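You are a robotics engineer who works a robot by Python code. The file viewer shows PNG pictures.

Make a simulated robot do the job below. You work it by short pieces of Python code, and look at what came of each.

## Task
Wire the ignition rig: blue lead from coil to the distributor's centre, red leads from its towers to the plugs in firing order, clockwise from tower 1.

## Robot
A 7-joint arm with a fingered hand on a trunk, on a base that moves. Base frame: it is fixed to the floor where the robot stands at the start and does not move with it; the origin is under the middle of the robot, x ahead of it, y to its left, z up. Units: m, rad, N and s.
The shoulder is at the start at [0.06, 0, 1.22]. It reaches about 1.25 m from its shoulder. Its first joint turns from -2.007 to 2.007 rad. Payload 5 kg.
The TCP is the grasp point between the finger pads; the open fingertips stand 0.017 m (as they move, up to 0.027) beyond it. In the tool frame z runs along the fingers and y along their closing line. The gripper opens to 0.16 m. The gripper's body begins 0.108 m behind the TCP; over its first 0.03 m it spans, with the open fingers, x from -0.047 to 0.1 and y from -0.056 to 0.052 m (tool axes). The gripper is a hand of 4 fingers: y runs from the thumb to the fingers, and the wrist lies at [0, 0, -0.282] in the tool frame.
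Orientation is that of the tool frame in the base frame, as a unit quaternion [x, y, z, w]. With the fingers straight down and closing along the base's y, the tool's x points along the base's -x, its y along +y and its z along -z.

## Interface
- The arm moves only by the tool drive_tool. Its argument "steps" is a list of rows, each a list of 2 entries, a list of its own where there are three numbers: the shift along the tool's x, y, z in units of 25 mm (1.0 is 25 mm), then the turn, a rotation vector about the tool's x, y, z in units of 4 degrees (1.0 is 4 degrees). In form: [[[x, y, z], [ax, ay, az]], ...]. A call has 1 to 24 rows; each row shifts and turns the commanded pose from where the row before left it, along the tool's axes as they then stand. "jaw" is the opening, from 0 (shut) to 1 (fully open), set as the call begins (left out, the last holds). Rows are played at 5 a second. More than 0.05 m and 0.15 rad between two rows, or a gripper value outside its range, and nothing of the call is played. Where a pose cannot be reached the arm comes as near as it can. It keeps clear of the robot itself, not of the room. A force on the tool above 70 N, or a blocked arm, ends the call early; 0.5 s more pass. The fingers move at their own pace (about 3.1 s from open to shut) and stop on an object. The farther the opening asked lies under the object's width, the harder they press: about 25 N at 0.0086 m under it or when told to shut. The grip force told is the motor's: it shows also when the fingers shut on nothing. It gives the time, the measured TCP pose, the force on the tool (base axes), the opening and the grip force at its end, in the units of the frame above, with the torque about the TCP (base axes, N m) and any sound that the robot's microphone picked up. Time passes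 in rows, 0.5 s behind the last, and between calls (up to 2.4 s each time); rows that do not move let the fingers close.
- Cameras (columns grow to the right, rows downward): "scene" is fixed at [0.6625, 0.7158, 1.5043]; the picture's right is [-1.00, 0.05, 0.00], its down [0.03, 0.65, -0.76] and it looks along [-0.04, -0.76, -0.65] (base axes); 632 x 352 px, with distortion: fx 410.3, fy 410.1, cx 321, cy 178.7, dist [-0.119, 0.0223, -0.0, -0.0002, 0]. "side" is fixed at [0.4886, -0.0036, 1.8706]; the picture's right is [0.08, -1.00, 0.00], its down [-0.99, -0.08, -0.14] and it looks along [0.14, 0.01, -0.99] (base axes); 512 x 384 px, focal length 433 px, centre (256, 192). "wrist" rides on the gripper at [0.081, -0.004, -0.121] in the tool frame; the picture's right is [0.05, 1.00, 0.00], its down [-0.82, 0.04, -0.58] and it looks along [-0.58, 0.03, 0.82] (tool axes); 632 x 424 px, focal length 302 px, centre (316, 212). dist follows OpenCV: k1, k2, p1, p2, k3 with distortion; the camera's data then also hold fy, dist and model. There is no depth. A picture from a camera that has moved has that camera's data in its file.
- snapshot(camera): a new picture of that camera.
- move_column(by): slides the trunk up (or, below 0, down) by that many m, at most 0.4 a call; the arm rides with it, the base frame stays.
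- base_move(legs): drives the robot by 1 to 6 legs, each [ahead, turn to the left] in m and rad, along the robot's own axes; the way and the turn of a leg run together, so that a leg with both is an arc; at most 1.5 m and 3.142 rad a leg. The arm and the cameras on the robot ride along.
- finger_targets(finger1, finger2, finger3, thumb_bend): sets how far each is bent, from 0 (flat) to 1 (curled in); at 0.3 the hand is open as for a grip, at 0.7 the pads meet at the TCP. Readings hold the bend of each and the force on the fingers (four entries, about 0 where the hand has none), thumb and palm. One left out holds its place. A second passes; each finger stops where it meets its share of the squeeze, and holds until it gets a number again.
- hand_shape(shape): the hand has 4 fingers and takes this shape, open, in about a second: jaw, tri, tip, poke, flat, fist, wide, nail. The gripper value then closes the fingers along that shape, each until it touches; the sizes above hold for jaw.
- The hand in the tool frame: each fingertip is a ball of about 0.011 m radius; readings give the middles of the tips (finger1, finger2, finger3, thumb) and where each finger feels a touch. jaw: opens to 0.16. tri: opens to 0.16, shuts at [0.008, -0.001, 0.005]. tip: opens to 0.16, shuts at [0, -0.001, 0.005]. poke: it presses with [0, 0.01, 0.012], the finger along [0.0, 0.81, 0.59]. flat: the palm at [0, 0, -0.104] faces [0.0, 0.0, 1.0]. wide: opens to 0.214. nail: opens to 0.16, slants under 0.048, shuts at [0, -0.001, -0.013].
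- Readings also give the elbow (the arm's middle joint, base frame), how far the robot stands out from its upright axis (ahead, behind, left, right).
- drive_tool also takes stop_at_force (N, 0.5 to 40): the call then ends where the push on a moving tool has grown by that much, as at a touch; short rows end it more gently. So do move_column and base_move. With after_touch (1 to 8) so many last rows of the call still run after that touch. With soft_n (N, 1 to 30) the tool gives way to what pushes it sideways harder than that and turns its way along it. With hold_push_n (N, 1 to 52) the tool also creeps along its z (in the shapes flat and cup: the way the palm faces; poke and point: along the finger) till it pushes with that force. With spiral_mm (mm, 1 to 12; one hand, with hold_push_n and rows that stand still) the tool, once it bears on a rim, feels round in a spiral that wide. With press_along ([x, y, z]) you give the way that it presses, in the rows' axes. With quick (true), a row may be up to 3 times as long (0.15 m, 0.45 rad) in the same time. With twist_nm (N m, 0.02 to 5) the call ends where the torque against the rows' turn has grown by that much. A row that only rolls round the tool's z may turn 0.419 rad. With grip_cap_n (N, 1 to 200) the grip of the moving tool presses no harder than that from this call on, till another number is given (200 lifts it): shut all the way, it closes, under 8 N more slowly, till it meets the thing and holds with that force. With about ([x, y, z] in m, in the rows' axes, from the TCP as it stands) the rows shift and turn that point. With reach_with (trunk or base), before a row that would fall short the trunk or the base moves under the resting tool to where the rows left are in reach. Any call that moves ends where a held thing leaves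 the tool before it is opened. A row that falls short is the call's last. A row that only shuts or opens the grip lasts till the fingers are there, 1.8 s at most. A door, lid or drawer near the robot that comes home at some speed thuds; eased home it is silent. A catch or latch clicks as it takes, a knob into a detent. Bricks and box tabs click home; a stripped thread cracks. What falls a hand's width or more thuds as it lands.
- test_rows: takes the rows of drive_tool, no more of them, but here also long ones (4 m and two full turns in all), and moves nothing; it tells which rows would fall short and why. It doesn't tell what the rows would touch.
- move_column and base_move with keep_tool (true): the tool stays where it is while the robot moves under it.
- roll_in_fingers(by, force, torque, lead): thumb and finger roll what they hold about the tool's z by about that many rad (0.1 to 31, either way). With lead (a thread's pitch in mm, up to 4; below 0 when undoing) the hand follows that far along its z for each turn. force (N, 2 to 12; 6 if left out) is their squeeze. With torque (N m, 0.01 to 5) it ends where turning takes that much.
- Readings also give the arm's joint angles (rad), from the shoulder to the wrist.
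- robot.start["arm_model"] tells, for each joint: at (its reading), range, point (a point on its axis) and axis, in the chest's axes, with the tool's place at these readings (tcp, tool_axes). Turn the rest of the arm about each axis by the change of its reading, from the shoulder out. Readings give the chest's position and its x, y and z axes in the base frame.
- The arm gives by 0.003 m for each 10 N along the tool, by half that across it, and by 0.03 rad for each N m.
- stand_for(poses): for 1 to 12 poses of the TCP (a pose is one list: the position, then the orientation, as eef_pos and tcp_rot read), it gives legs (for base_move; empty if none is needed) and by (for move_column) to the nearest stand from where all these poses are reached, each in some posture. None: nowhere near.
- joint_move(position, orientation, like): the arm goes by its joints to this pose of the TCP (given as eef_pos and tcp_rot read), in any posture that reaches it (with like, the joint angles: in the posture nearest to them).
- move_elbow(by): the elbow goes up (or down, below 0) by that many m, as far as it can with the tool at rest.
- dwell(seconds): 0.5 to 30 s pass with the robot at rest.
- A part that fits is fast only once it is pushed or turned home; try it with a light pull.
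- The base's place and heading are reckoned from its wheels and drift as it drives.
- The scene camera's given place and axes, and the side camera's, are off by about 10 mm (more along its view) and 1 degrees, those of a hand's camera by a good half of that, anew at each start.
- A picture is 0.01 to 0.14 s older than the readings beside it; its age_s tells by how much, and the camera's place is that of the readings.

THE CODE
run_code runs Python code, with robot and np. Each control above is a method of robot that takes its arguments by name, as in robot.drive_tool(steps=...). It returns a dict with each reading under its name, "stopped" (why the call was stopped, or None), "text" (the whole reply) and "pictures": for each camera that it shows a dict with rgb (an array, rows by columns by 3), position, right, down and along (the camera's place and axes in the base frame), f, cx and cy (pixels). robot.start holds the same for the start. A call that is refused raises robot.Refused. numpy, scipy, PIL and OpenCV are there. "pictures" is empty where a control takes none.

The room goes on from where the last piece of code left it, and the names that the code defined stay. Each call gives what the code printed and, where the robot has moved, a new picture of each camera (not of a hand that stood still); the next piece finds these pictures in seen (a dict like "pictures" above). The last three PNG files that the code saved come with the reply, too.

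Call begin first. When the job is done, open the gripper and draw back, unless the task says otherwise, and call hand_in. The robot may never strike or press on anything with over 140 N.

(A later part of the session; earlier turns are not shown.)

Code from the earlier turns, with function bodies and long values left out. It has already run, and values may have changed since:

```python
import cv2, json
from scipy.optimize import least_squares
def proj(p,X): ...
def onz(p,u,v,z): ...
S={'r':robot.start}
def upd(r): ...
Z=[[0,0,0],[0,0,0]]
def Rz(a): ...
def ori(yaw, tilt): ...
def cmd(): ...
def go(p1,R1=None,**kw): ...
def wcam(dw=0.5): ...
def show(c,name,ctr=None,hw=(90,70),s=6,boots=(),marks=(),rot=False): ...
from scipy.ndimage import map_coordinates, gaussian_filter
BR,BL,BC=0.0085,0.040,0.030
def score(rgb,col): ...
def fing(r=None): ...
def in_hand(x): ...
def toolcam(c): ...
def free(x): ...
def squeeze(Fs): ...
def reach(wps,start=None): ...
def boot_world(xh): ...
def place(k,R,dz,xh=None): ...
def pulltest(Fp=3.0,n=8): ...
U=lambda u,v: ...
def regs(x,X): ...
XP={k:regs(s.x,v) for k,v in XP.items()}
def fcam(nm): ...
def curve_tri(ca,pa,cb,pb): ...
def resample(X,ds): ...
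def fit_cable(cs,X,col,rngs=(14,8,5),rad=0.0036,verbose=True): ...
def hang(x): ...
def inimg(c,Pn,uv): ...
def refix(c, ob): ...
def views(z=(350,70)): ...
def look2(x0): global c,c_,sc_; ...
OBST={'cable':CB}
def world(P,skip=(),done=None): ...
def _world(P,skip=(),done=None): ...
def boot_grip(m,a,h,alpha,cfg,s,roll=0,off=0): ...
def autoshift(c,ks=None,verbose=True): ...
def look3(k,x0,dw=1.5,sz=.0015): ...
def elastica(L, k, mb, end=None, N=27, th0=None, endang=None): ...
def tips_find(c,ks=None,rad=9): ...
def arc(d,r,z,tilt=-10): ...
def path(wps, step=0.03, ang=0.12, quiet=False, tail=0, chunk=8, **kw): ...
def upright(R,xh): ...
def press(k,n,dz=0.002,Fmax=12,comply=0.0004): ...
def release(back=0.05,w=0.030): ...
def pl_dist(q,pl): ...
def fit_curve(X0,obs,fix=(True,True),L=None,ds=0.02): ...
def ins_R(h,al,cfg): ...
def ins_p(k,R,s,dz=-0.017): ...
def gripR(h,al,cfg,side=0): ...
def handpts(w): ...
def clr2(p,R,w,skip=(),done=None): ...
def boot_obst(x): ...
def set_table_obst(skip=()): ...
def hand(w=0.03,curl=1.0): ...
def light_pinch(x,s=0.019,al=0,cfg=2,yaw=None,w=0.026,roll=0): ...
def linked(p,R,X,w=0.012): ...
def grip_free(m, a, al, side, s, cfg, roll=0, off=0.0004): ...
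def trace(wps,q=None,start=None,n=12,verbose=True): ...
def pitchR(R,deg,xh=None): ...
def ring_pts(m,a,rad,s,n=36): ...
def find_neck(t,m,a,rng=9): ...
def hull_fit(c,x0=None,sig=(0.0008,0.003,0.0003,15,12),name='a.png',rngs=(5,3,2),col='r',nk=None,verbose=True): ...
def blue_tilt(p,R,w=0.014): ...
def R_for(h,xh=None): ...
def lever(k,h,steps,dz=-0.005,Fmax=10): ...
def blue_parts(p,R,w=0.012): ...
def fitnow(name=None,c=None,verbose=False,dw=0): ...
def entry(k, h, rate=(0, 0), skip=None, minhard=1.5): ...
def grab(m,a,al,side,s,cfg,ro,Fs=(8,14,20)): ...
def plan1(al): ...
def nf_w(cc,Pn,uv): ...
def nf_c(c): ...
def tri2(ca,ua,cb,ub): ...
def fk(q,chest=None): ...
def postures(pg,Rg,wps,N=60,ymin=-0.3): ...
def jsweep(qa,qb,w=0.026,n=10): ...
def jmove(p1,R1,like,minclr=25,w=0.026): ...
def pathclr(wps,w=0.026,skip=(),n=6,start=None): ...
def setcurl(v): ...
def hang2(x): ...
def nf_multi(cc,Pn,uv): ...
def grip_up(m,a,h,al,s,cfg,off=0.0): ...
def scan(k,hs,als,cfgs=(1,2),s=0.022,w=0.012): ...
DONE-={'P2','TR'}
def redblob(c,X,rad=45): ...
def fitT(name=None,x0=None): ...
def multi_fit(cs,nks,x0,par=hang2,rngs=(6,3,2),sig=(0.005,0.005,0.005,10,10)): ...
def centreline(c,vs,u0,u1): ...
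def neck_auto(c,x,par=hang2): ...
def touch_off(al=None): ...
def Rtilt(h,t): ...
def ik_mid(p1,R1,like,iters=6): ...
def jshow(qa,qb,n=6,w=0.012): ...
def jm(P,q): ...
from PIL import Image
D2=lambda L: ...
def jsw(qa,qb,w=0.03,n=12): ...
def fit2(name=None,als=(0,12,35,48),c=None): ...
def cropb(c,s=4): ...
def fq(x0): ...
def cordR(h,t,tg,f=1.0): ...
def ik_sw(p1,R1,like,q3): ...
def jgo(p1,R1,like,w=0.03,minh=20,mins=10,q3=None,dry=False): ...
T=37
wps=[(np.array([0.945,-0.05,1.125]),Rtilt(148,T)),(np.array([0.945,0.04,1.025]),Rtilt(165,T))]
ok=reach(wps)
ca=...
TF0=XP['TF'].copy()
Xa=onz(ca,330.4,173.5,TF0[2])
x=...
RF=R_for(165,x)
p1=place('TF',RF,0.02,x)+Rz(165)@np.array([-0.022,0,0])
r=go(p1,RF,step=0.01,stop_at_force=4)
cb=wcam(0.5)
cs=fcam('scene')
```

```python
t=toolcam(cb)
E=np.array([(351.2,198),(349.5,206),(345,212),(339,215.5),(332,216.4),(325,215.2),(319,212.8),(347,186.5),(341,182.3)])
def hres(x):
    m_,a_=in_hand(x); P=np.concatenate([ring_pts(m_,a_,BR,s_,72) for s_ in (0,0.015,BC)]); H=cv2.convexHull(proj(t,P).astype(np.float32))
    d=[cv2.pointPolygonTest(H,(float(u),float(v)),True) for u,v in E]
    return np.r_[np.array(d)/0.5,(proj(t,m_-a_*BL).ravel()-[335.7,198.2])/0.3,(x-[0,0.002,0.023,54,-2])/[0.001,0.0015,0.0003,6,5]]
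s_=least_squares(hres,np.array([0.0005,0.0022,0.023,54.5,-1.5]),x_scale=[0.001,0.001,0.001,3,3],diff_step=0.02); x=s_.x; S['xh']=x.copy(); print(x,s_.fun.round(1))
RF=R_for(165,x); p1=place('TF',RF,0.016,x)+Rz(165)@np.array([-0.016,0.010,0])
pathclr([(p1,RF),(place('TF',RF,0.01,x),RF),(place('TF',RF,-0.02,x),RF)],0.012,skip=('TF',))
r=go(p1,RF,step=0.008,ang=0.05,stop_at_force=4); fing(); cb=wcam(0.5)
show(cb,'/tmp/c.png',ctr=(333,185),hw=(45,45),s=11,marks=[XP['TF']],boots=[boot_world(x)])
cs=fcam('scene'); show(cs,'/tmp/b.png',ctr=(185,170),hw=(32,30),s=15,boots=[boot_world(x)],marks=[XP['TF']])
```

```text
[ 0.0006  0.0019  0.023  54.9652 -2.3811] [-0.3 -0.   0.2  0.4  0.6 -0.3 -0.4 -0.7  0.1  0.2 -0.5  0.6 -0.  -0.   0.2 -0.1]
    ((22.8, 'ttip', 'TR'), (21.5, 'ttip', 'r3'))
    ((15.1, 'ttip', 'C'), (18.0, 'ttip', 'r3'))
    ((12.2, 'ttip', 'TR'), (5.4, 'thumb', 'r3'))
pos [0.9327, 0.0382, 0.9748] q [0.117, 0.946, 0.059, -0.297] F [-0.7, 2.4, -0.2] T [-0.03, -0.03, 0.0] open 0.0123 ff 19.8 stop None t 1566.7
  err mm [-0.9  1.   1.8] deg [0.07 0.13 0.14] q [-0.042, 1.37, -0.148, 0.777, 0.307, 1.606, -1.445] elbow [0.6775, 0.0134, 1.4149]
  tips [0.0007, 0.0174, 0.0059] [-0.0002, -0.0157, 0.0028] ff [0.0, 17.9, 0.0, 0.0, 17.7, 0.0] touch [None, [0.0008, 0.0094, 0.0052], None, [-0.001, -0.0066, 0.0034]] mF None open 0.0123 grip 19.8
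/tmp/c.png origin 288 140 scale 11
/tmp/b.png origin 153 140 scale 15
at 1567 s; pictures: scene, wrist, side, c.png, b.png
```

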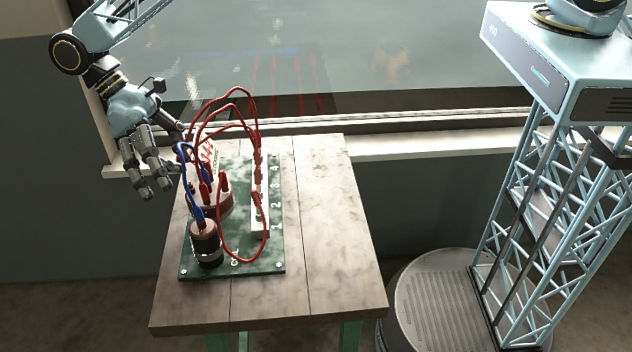

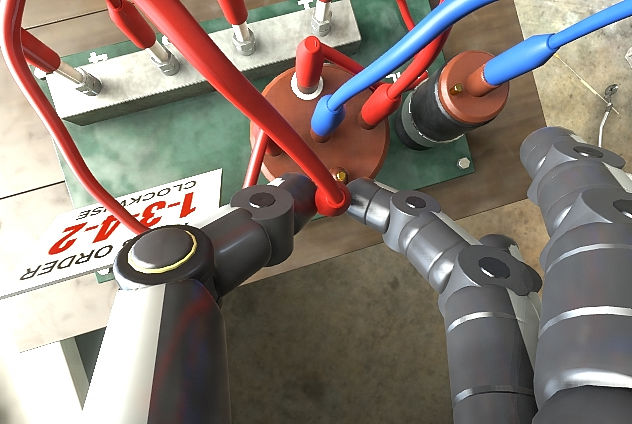

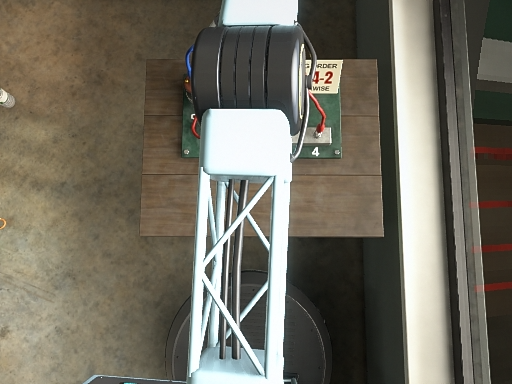

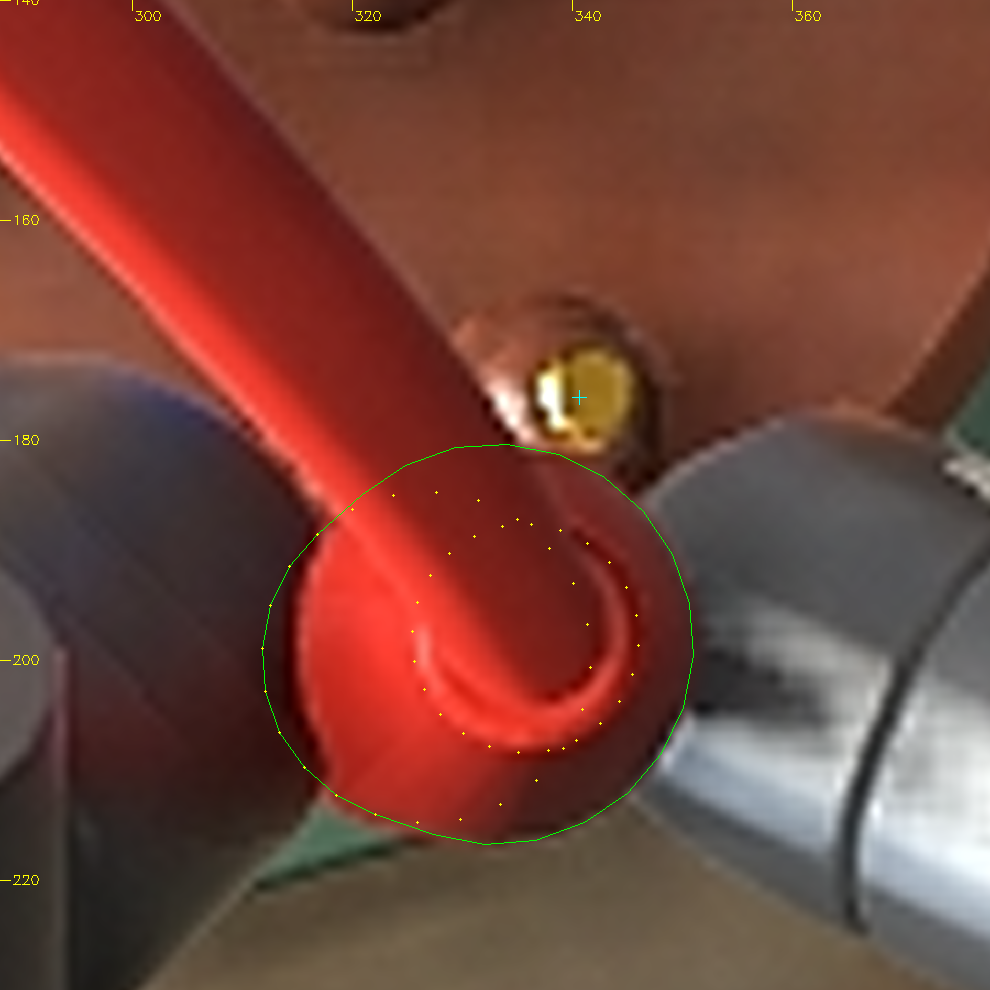

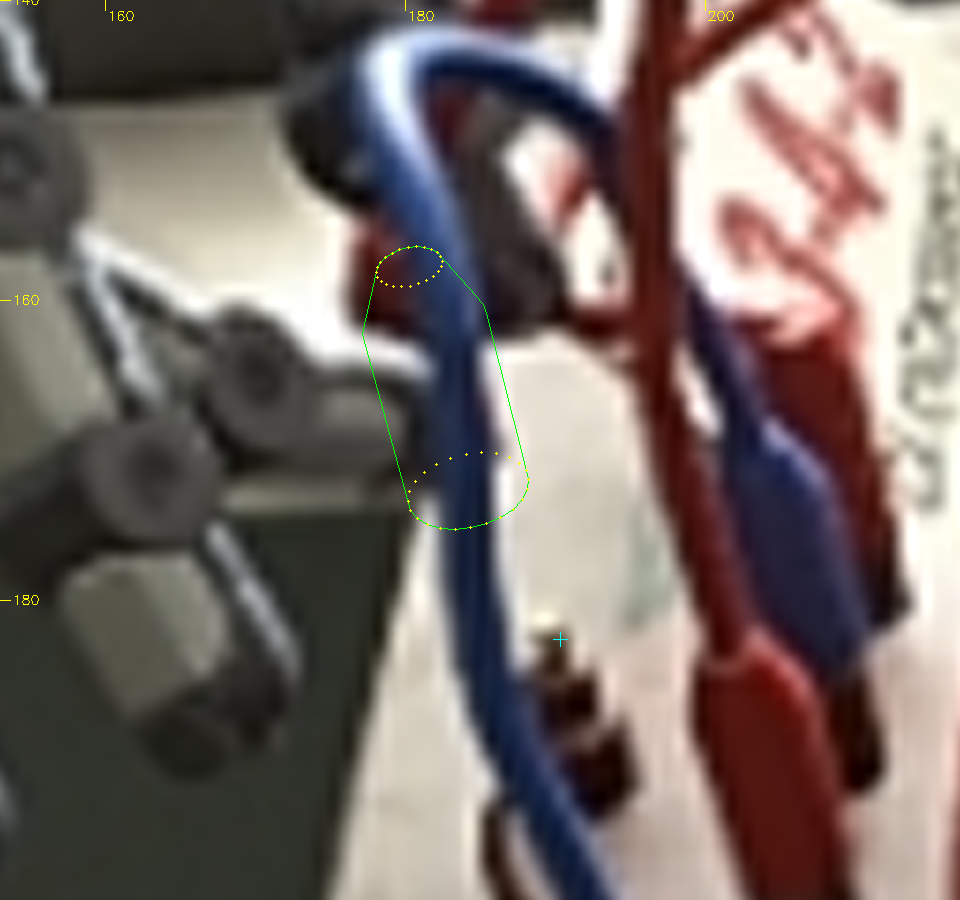

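```python
XP['TF']=onz(cb,341.4,176.2,0.93); print(XP['TF'])
r=go(place('TF',RF,0.008,x),RF,step=0.005,stop_at_force=4,tail=1)
r=path([(place('TF',RF,0.003,x),RF),(place('TF',RF,-0.006,x),RF)],step=0.002,stop_at_force=3,tail=3); fing()
print(((boot_world(x)[0]-XP['TF'])*1000).round(1))
cb=wcam(0); show(cb,'/tmp/c.png',ctr=(331,198),hw=(45,45),s=11,marks=[XP['TF']],boots=[boot_world(x)])
cs=fcam('scene'); show(cs,'/tmp/b.png',ctr=(190,178),hw=(26,26),s=18,boots=[boot_world(x)],marks=[XP['TF']])
```

```text
[0.9181 0.0543 0.93  ]
pos [0.9207, 0.0507, 0.9637] q [0.117, 0.946, 0.059, -0.297] F [0.9, -0.1, 0.2] T [-0.03, 0.01, 0.01] open 0.0123 ff 20.0 stop None t 1568.7
  err mm [-0.2 -0.7 -1.3] deg [0.07 0.13 0.14] q [-0.058, 1.351, -0.141, 0.845, 0.309, 1.557, -1.443] elbow [0.6775, 0.0214, 1.4242]
pos [0.9229, 0.0511, 0.9524] q [0.121, 0.946, 0.06, -0.294] F [0.3, 0.6, 0.0] T [0.01, -0.01, 0.0] open 0.0123 ff 19.8 stop None t 1571.0
  err mm [ 2.  -0.3  1.4] deg [-0.   -0.19 -0.35] q [-0.056, 1.363, -0.138, 0.843, 0.312, 1.536, -1.44] elbow [0.6774, 0.0214, 1.4182]
  tips [0.0007, 0.0174, 0.0059] [-0.0002, -0.0157, 0.0028] ff [0.0, 17.9, 0.1, 0.1, 17.7, 0.0] touch [None, [-0.0008, 0.0091, 0.0061], None, [-0.0012, -0.0069, 0.0033]] mF [-0.23, 0.29, 0.4] open 0.0123 grip 19.8
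[ 0.8 -0.1 -5.4]
/tmp/c.png origin 286 153 scale 11
/tmp/b.png origin 164 152 scale 18
at 1571 s; pictures: scene, wrist, side, c.png, b.png
```

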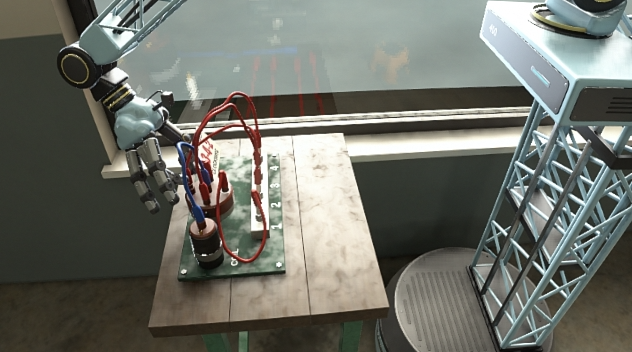

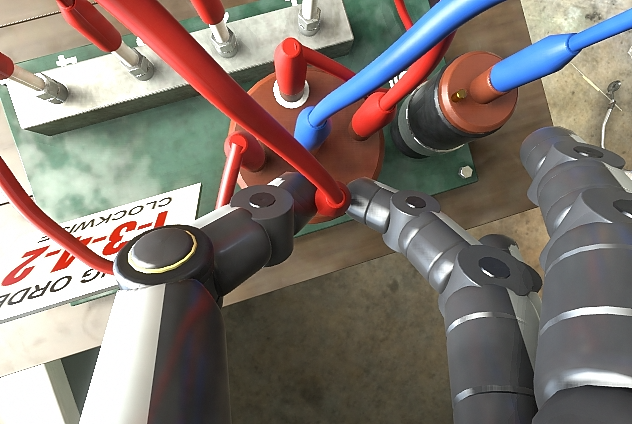

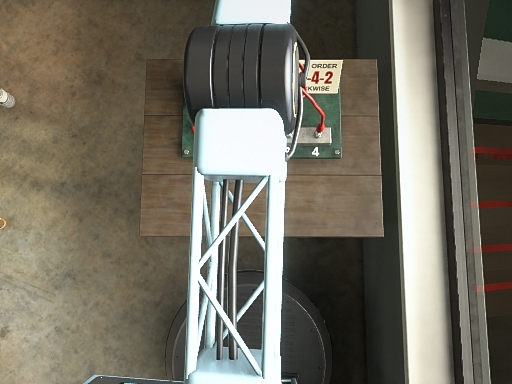

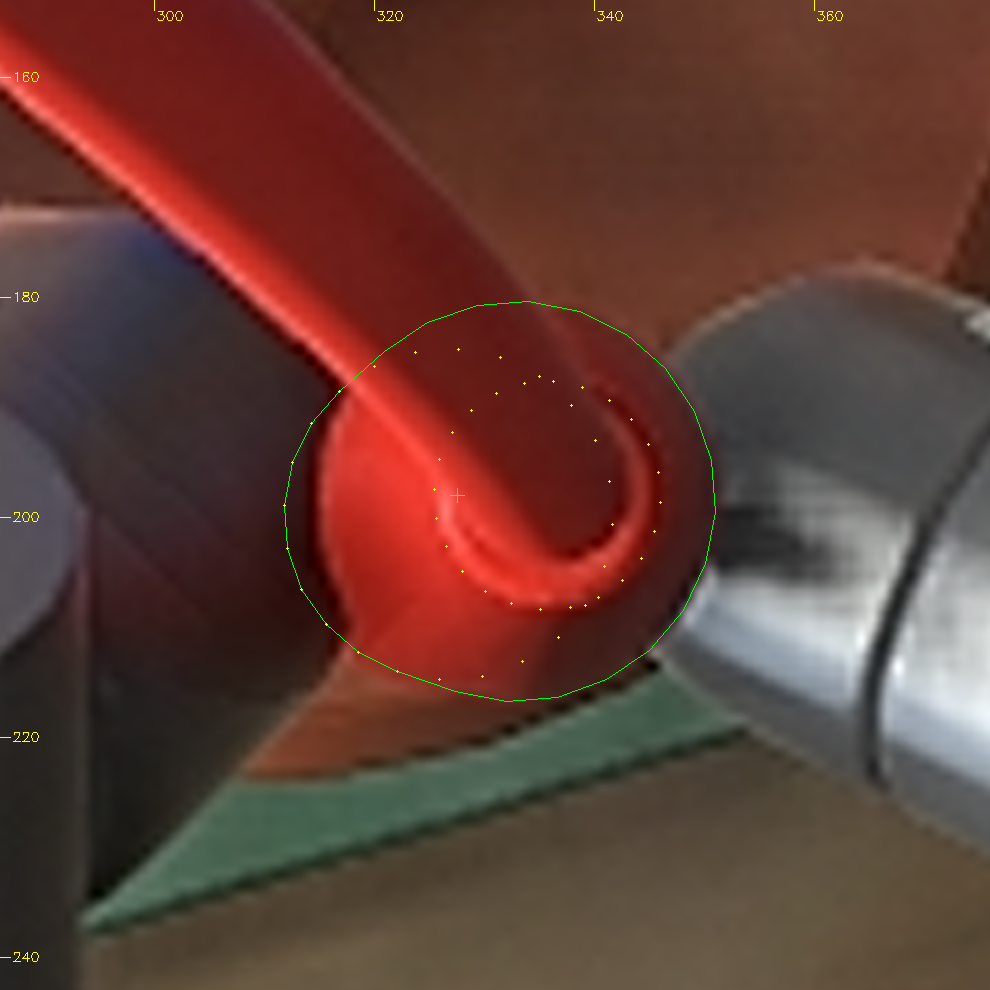

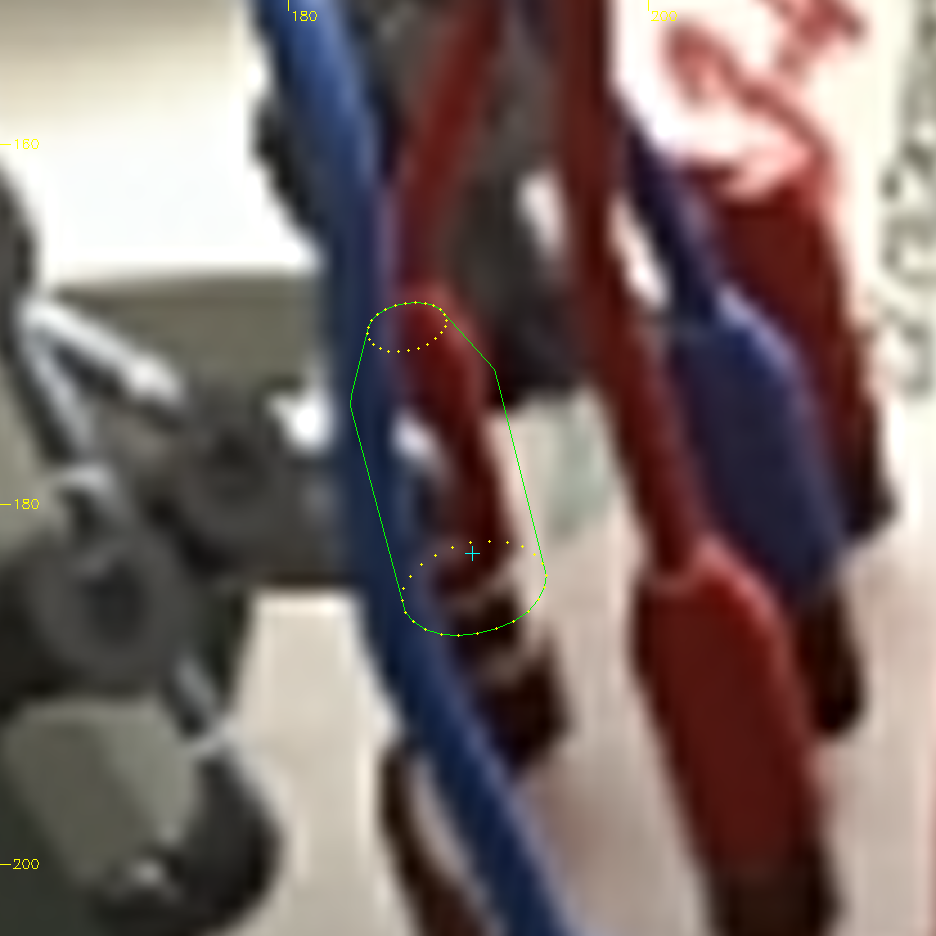

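```python
p,R=cmd(); S['cmd']=(p,R); p1=p+[-0.001,0,-0.001]; r=go(p1,R,step=0.001,tail=3,quiet=True); S['cmd']=(p1,R); fing()
sn=press('TF',9,0.002,Fmax=13); fing(); print(sn)
cb=wcam(0); show(cb,'/tmp/c.png',ctr=(331,198),hw=(45,45),s=11,marks=[XP['TF']],boots=[boot_world(x)])
cs=fcam('scene'); show(cs,'/tmp/b.png',ctr=(190,178),hw=(26,26),s=18,boots=[boot_world(x)],marks=[XP['TF']])
```

```text
tips [0.0007, 0.0174, 0.0059] [-0.0002, -0.0157, 0.0028] ff [0.0, 18.0, 0.1, 0.0, 17.7, 0.0] touch [None, [0.0003, 0.0093, 0.0063], None, [-0.0009, -0.0074, 0.0027]] mF [0.44, 0.41, -0.05] open 0.0123 grip 19.8
depth -8.4 z 0.9496 F [-0.27, 0.47, 0.18] open 0.0123 None
depth -10.4 z 0.9473 F [-0.6, 1.9, 1.36] open 0.0122 None
depth -12.4 z 0.9455 F [-0.58, 1.03, 3.46] open 0.0123 None
depth -14.4 z 0.945 F [-1.15, 1.16, 4.94] open 0.0123 None
depth -16.4 z 0.9445 F [-0.17, -0.15, 7.04] open 0.0124 None
depth -18.4 z 0.9427 F [-0.56, 0.02, 10.48] open 0.0127 None
depth -20.4 z 0.9404 F [-0.74, -1.01, 8.95] open 0.0127 None
  >> ['heard: snap']
depth -22.4 z 0.9394 F [-0.51, 0.2, 9.02] open 0.013 None
  tips [0.0007, 0.0174, 0.0059] [-0.0002, -0.0157, 0.0028] ff [0.0, 20.9, 0.0, 0.0, 20.6, 0.1] touch [None, [-0.0003, 0.0103, 0.0062], None, [0.0003, -0.0078, 0.0029]] mF [-0.51, 0.2, 9.02] open 0.013 grip 20.0
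True
/tmp/c.png origin 286 153 scale 11
/tmp/b.png origin 164 152 scale 18
at 1583 s; pictures: scene, wrist, side, c.png, b.png
```

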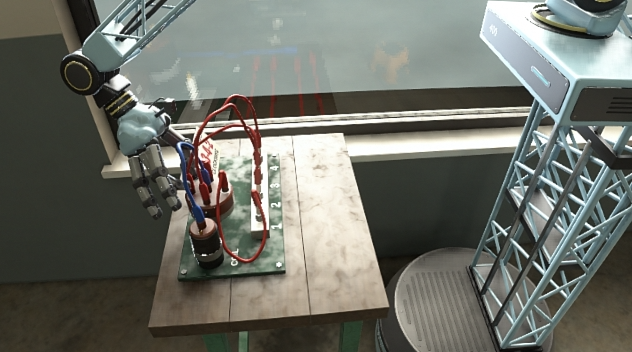

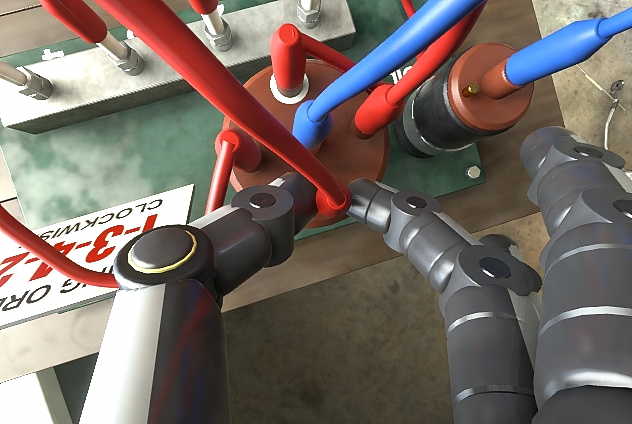

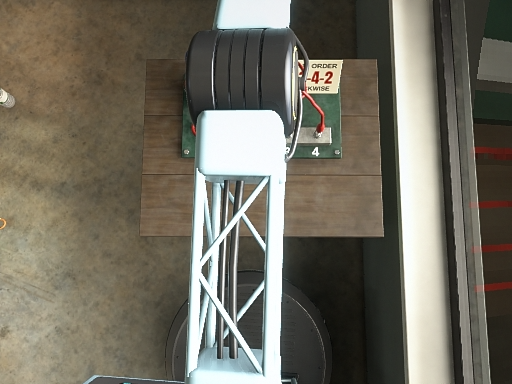

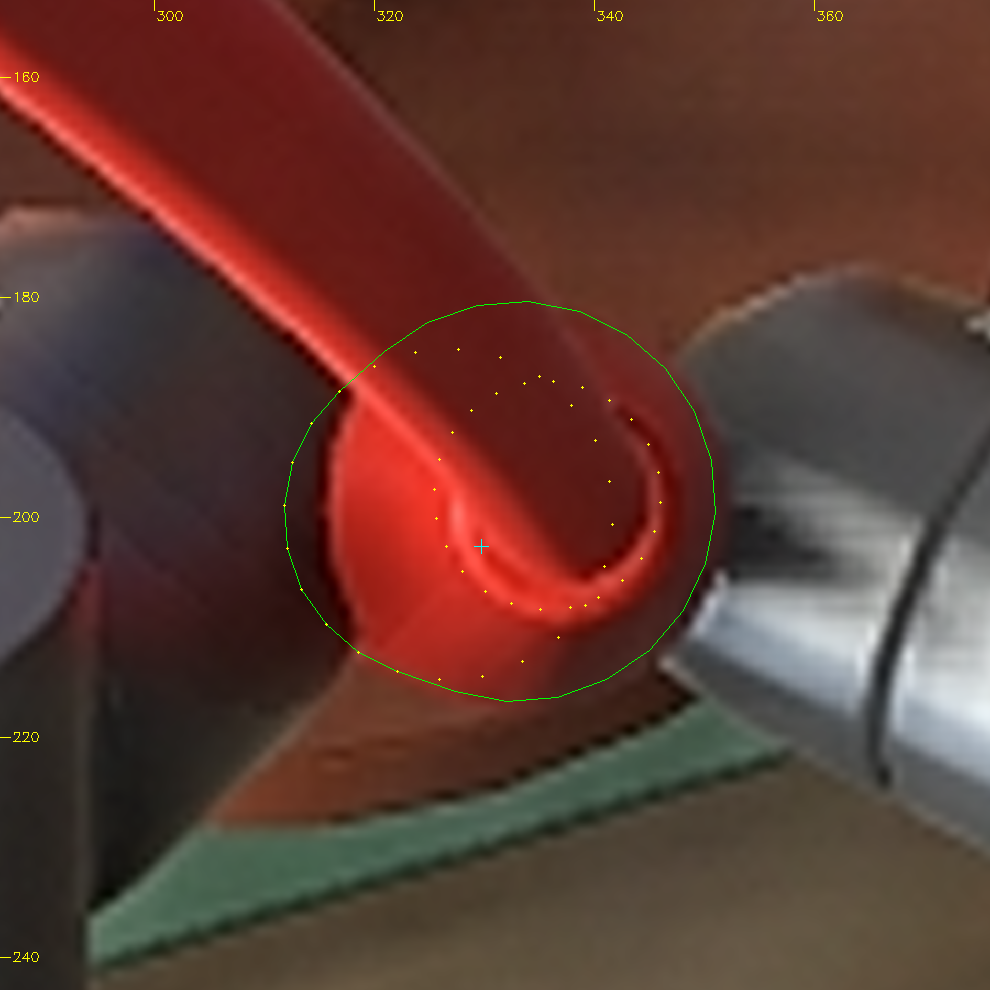

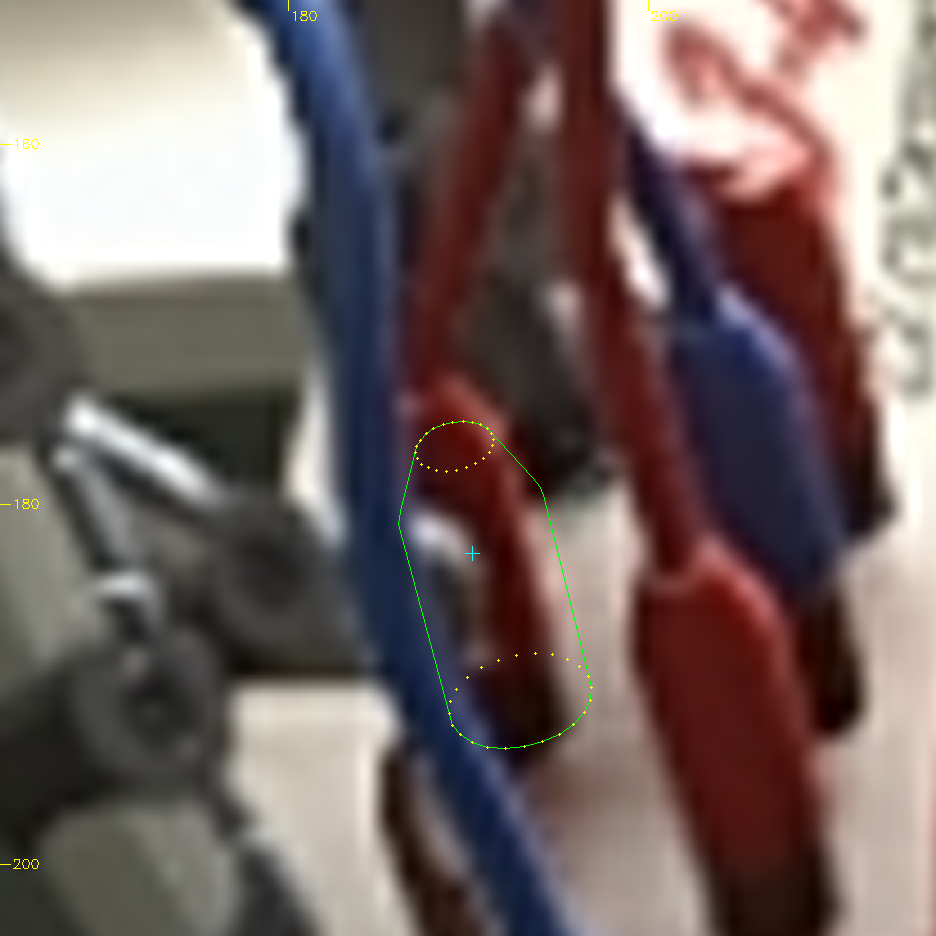

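```python
pulltest()
p,R=cmd(); setcurl(0.0); print(clr2(p,R,0.026,('TF',))); pathclr([(p-R[:,2]*0.05,R)],0.026,skip=('TF',)); print(reach([(p-R[:,2]*0.05,R)]))
release(back=0.05,w=0.026); DONE.add('TF')
cs=fcam('scene'); show(cs,'/tmp/b.png',ctr=(205,165),hw=(65,70),s=7)
```

```text
up 3.0 z 0.9397 F [2.66, 1.19, 1.63]
  up 1.7 z 0.9387 F [3.01, 0.61, -1.83]
  up 0.6 z 0.9389 F [1.99, 0.28, -3.24]
((7.1, 'ttip', 'TR'), (1.6, 'ttip', 'r3'))
    ((10.8, 'ttip', 'TR'), (6.2, 'ttip', 'r3'))
True
  tips [0.0001, 0.0235, 0.0061] [-0.0001, -0.0264, 0.0046] ff [0.0, 0.0, 0.0, 0.0, 0.0, 0.0] touch None mF [0.58, -0.15, -0.62] open 0.0281 grip 0.0
pos [0.947, 0.0442, 0.9814] q [0.121, 0.946, 0.061, -0.293] F [0.1, 0.4, 0.7] T [0.0, -0.01, 0.01] open 0.0281 ff 0.1 stop None t 1591.2
  err mm [0.5 0.8 1.7] deg [ 0.09 -0.23 -0.25] q [-0.035, 1.393, -0.129, 0.705, 0.298, 1.639, -1.415] elbow [0.6785, 0.013, 1.405]
/tmp/b.png origin 140 95 scale 7
at 1591 s; pictures: scene, wrist, side, b.png
```

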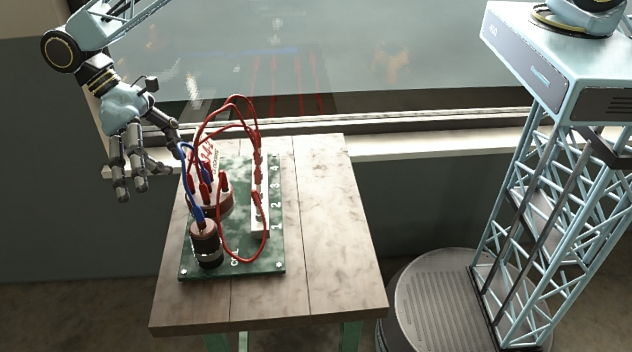

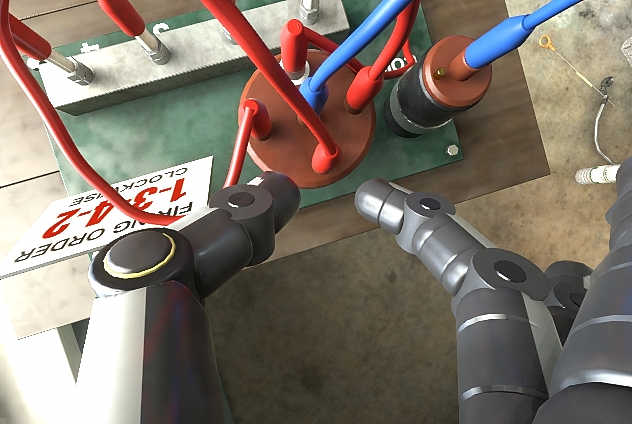

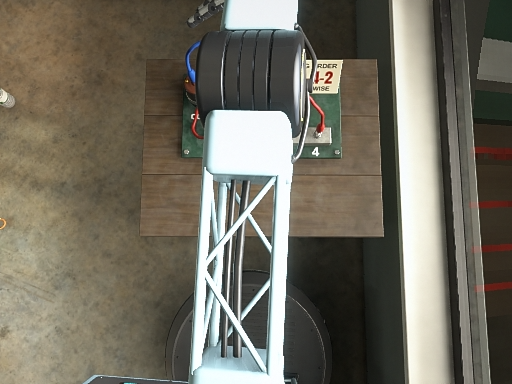

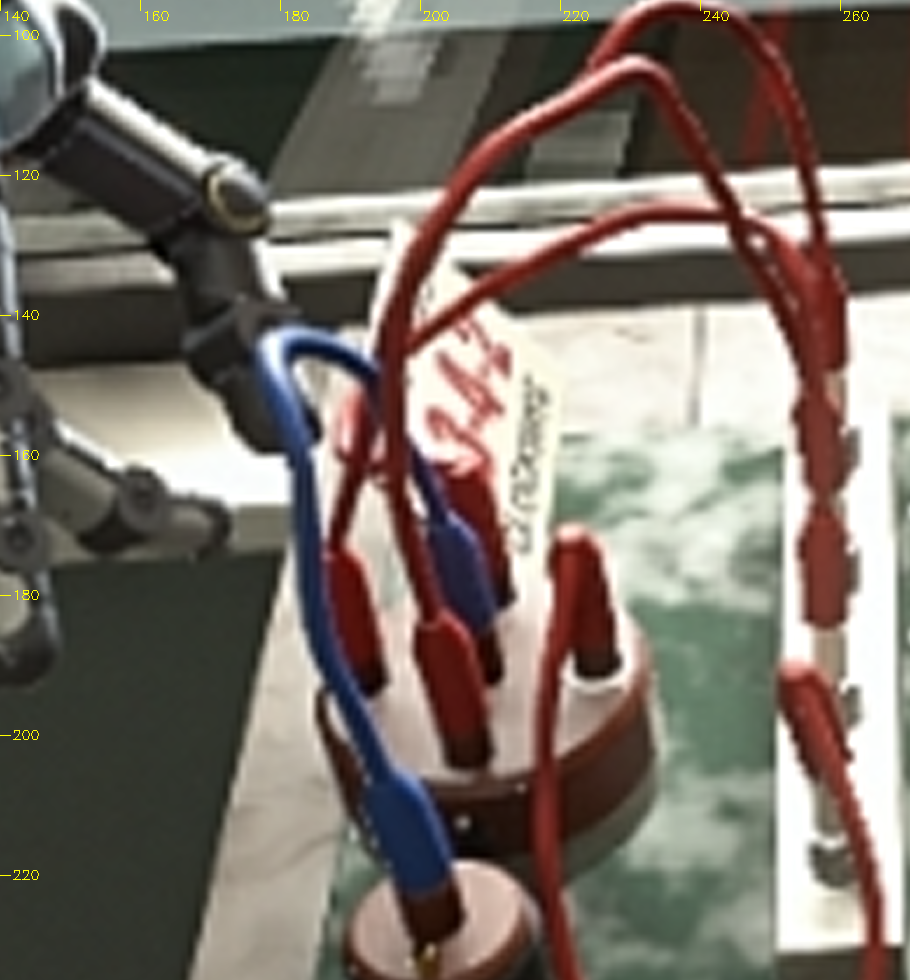

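```python
X0=np.array([XP['P4']+[0,0,0.022],[0.79,-0.125,0.99],[0.81,-0.09,1.07],[0.85,-0.03,1.075],[0.89,0.02,1.01],XP['TF']+[0,0,0.022]]); OBST['r4']=resample(X0,0.005)
wps=[(np.array([0.96,0.03,1.09]),Rtilt(162,30)),(np.array([0.94,-0.07,1.19]),Rtilt(140,30)),(np.array([0.87,-0.19,1.19]),Rtilt(110,32))]
pathclr(wps,0.028); trace(wps); ok=reach(wps)
if ok:
    r=path(wps,step=0.025,ang=0.1); print(r['stands out'])
    cw=wcam(0.5); show(cw,'/tmp/a.png',ctr=(330,110),hw=(150,110),s=4)
```

```text
((31.9, 'ftip', 'TF'), (24.3, 'ttip', 'r4'))
    ((99, '', ''), (75.9, 'ttip', 'r4'))
    ((99, '', ''), (99, '', ''))
   [0.96 0.03 1.09] q [-0.05  1.21 -0.16  0.83  0.28  1.63 -1.36] elbow [0.66 0.02 1.5 ] err 0.1
   [ 0.94 -0.07  1.19] q [ 0.09  1.02 -0.21  0.99  0.4   1.63 -1.19] elbow [ 0.62 -0.05  1.58] err 0.1
   [ 0.87 -0.19  1.19] q [ 0.25  0.87 -0.29  1.31  0.58  1.46 -1.05] elbow [ 0.57 -0.11  1.65] err 0.2
pos [0.871, -0.1912, 1.1924] q [0.549, 0.789, 0.157, -0.226] F [0.0, 0.0, -0.4] T [0.04, -0.02, 0.02] open 0.0281 ff 0.1 stop None t 1596.9
  err mm [ 1.  -1.2  2.4] deg [-0.05  0.    0.34] q [0.26, 0.885, -0.272, 1.304, 0.574, 1.457, -1.045] elbow [0.574, -0.1157, 1.651]
[0.895, 0.31, 0.35, 0.399]
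/tmp/a.png origin 180 0 scale 4
at 1597 s; pictures: scene, wrist, side, a.png
```

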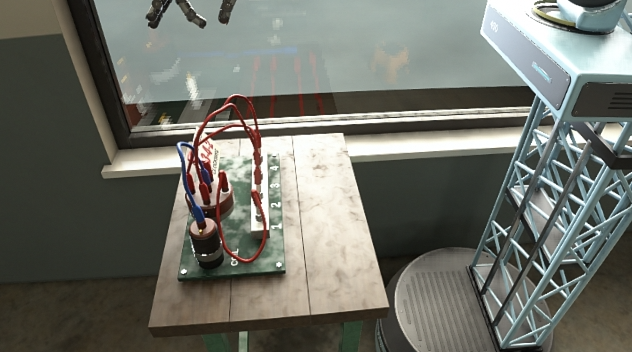

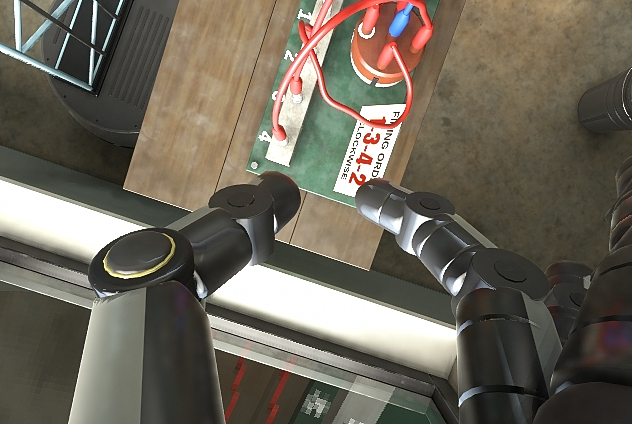

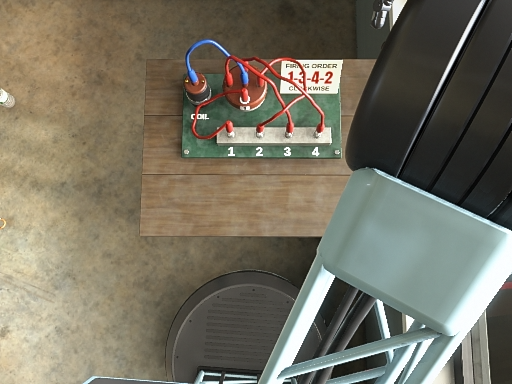

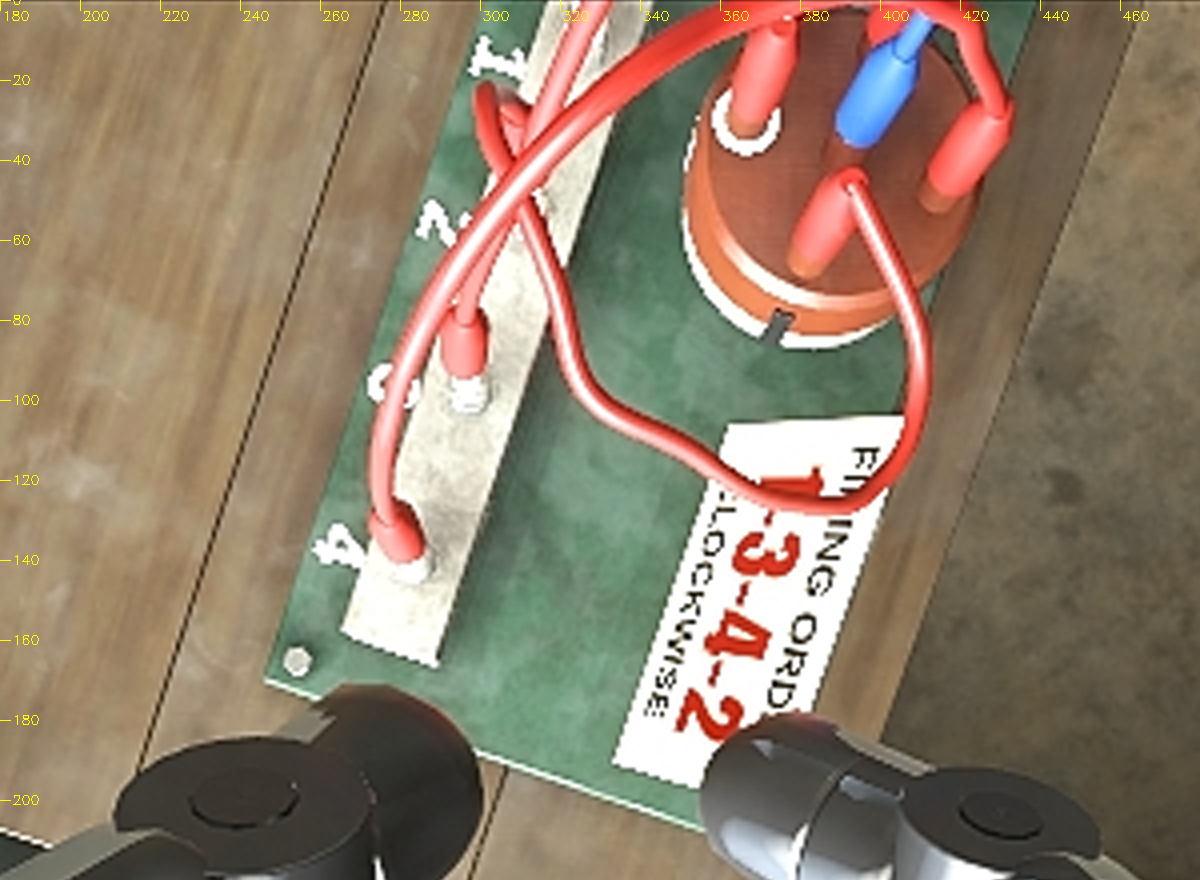

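```python
upd(robot.drive_tool(steps=[Z]*6,jaw=0.10/0.16))
ok=jgo([0.74,-0.22,1.17],Rtilt(75,25),[0.5,0.6,-0.1,1.9,0.7,0.9,-0.8],w=0.1,mins=30)
if ok: ok=jgo([0.62,-0.23,1.08],ori(60,15)@Rz(-110),[0.5,0.6,-0.2,2.25,1.0,0.6,0.2],w=0.1,mins=30)
if ok: ok=jgo([0.60,-0.21,1.02],ori(50,25)@Rz(-45),[0.5,0.8,-0.3,2.3,1.5,0.8,1.0],w=0.1,mins=30)
if ok: ok=jgo([0.635,-0.09,0.94],ori(32,52),[0.3,1.1,-0.3,2.4,2.1,1.3,1.4],w=0.1,mins=30)
if ok:
    cw=wcam(0.5); Image.fromarray(cw['rgb']).resize((1264,848),Image.LANCZOS).rotate(180).save('/tmp/a.png')
```

```text
[ 0.49  0.58 -0.1   1.9   0.61  0.91 -0.75] 0.0 ((99, '', ''), (99, '', ''), np.float64(0.43)) [ 0.45 -0.15  1.76]
pos [0.7398, -0.22, 1.1706] q [0.774, 0.595, 0.173, -0.13] F [0.4, -0.1, 0.1] T [0.01, -0.02, 0.01] open 0.0971 ff 0.1 stop None t 1603.2
   [0.49, 0.576, -0.093, 1.902, 0.609, 0.902, -0.752] [0.4476, -0.1496, 1.7597] [0.764, 0.31, 0.35, 0.401]
[ 0.45  0.56 -0.21  2.24  0.81  0.53  0.38] 0.0 ((99, '', ''), (99, '', ''), np.float64(0.41)) [ 0.45 -0.14  1.77]
pos [0.6196, -0.2292, 1.0787] q [0.987, -0.088, 0.055, -0.119] F [-0.1, -0.4, -0.4] T [-0.02, -0.03, -0.01] open 0.0971 ff 0.1 stop None t 1605.9
   [0.433, 0.56, -0.223, 2.236, 0.812, 0.532, 0.379] [0.4494, -0.1323, 1.7703] [0.588, 0.31, 0.35, 0.373]
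[ 0.45  0.71 -0.3   2.31  1.4   0.65  1.02] 0.0 ((99, '', ''), (99, '', ''), np.float64(0.38)) [ 0.5  -0.17  1.72]
pos [0.5998, -0.2092, 1.0196] q [0.718, -0.662, -0.011, -0.216] F [0.1, 0.1, -0.1] T [-0.03, -0.01, 0.0] open 0.0971 ff 0.1 stop None t 1607.8
   [0.449, 0.712, -0.304, 2.314, 1.393, 0.646, 1.031] [0.4958, -0.1663, 1.7173] [0.558, 0.31, 0.35, 0.366]
[ 0.33  1.13 -0.3   2.42  2.16  1.34  1.37] 0.0 ((95.4, 'ttip', 'P4'), (95.5, 'ttip', 'r4'), np.float64(0.37)) [ 0.62 -0.16  1.54]
pos [0.6358, -0.0893, 0.9416] q [-0.25, 0.863, 0.122, 0.422] F [0.0, 0.1, 0.0] T [0.01, -0.01, -0.03] open 0.0971 ff 0.0 stop None t 1610.6
   [0.291, 1.14, -0.326, 2.419, 2.166, 1.372, 1.389] [0.6269, -0.148, 1.5374] [0.601, 0.31, 0.35, 0.35]
at 1611 s; pictures: scene, wrist, side, a.png
```

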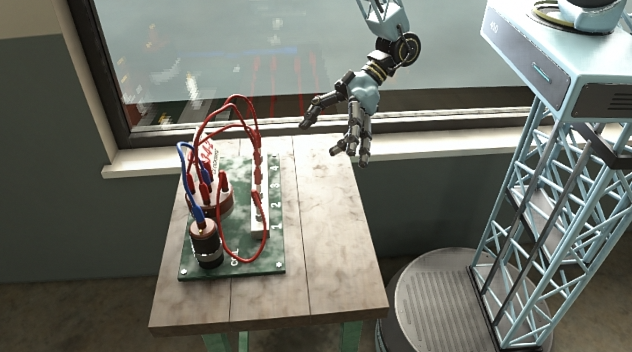

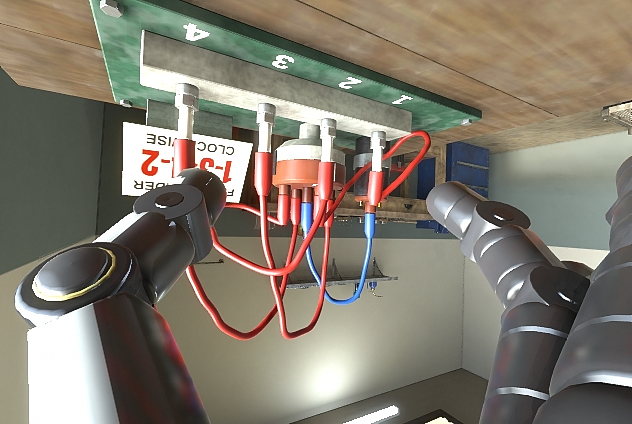

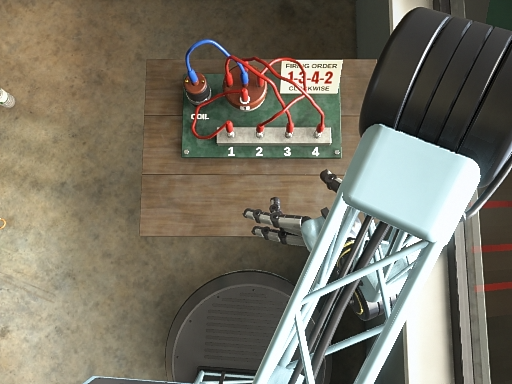

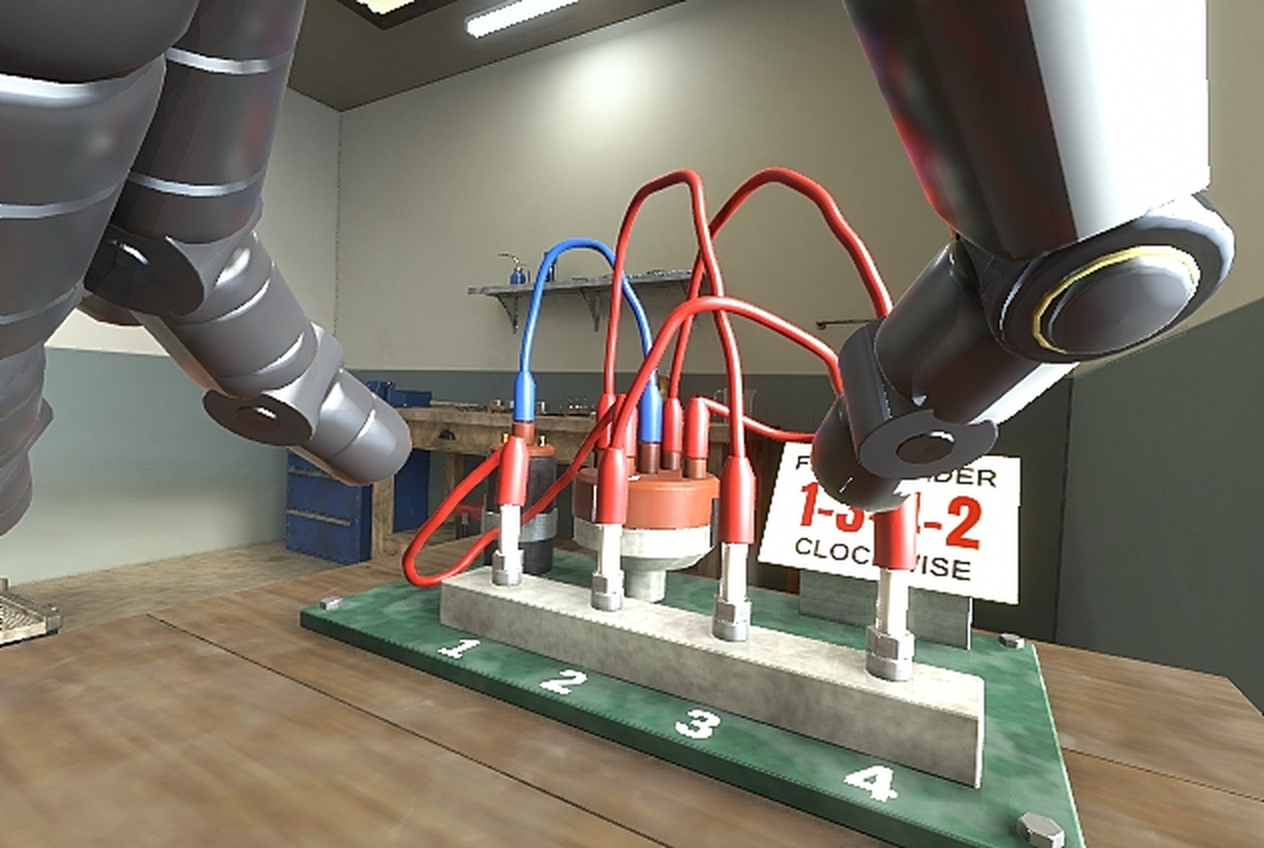

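```python
upd(robot.drive_tool(steps=[Z]*8,jaw=1.0)); cA=wcam(0.5)
ok=reach([(np.array([0.66,-0.01,0.925]),ori(22,52))])
print(clr2(np.array([0.66,-0.01,0.925]),ori(22,52),0.16))
r=go(np.array([0.66,-0.01,0.925]),ori(22,52),step=0.02) if ok else None; cB=wcam(0.5)
def mouth_h(c,k):
    o=c['position']-XP[k]; o[2]=0; o/=np.linalg.norm(o); zs=np.arange(-0.028,0.004,0.0002)
    P=XP[k]+o*BR+np.outer(zs,[0,0,1]); uv=proj(c,P); sc_=score(c['rgb'],'b' if k in('C','coil') else 'r')
    pr=map_coordinates(sc_,[uv[:,1]-.5,uv[:,0]-.5],order=1); g=pr[10:]-pr[:-10]; j=g.argmax(); return round(float(zs[j+5])*1000,1),round(float(g[j]),2)
for k in ['P1','P2','P3','P4','T1','TL','TF','TR','C','coil']: print(k,mouth_h(cA,k),mouth_h(cB,k))
bo=[(XP[k]+[0,0,-0.014],np.array([0,0,-1.])) for k in ['P1','P2','P3','P4','T1','TL','TF','TR','C','coil']]
for c_,n_ in ((cA,'a'),(cB,'b')):
    show(c_,f'/tmp/{n_}.png',ctr=proj(c_,(XP['P1']+XP['P4'])/2+[0,0,0.01]),hw=(150,65),s=4,boots=[]); Image.open(f'/tmp/{n_}.png').rotate(180).save(f'/tmp/{n_}.png')
```

```text
((69.8, 'ttip', 'P3'), (75.0, 'ttip', 'r2'))
pos [0.6603, -0.0107, 0.9235] q [-0.17, 0.882, 0.083, 0.431] F [-0.5, 0.4, 0.2] T [-0.02, -0.01, -0.01] open 0.1598 ff 0.2 stop None t 1616.1
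  err mm [ 0.3 -0.7 -1.5] deg [ 0.02 -0.08 -0.18] q [0.18, 1.182, -0.115, 2.482, 2.597, 1.403, 1.361] elbow [0.6489, -0.0913, 1.5153]
P1 (-10.4, 0.25) (-11.6, 0.49)
P2 (-12.6, 0.42) (-13.2, 0.72)
P3 (-12.8, 0.51) (-12.8, 0.6)
P4 (-13.0, 0.66) (-13.4, 0.37)
T1 (-9.4, 0.23) (-16.0, 0.51)
TL (-14.0, 0.17) (-14.4, 0.52)
TF (-14.2, 0.28) (-6.8, 0.24)
TR (-15.2, 0.24) (-15.4, 0.51)
C (-14.2, 0.53) (-14.0, 0.61)
coil (-12.8, 0.31) (-13.2, 0.49)
/tmp/a.png origin 146 116 scale 4
/tmp/b.png origin 100 128 scale 4
at 1617 s; pictures: scene, wrist, side, a.png, b.png
```

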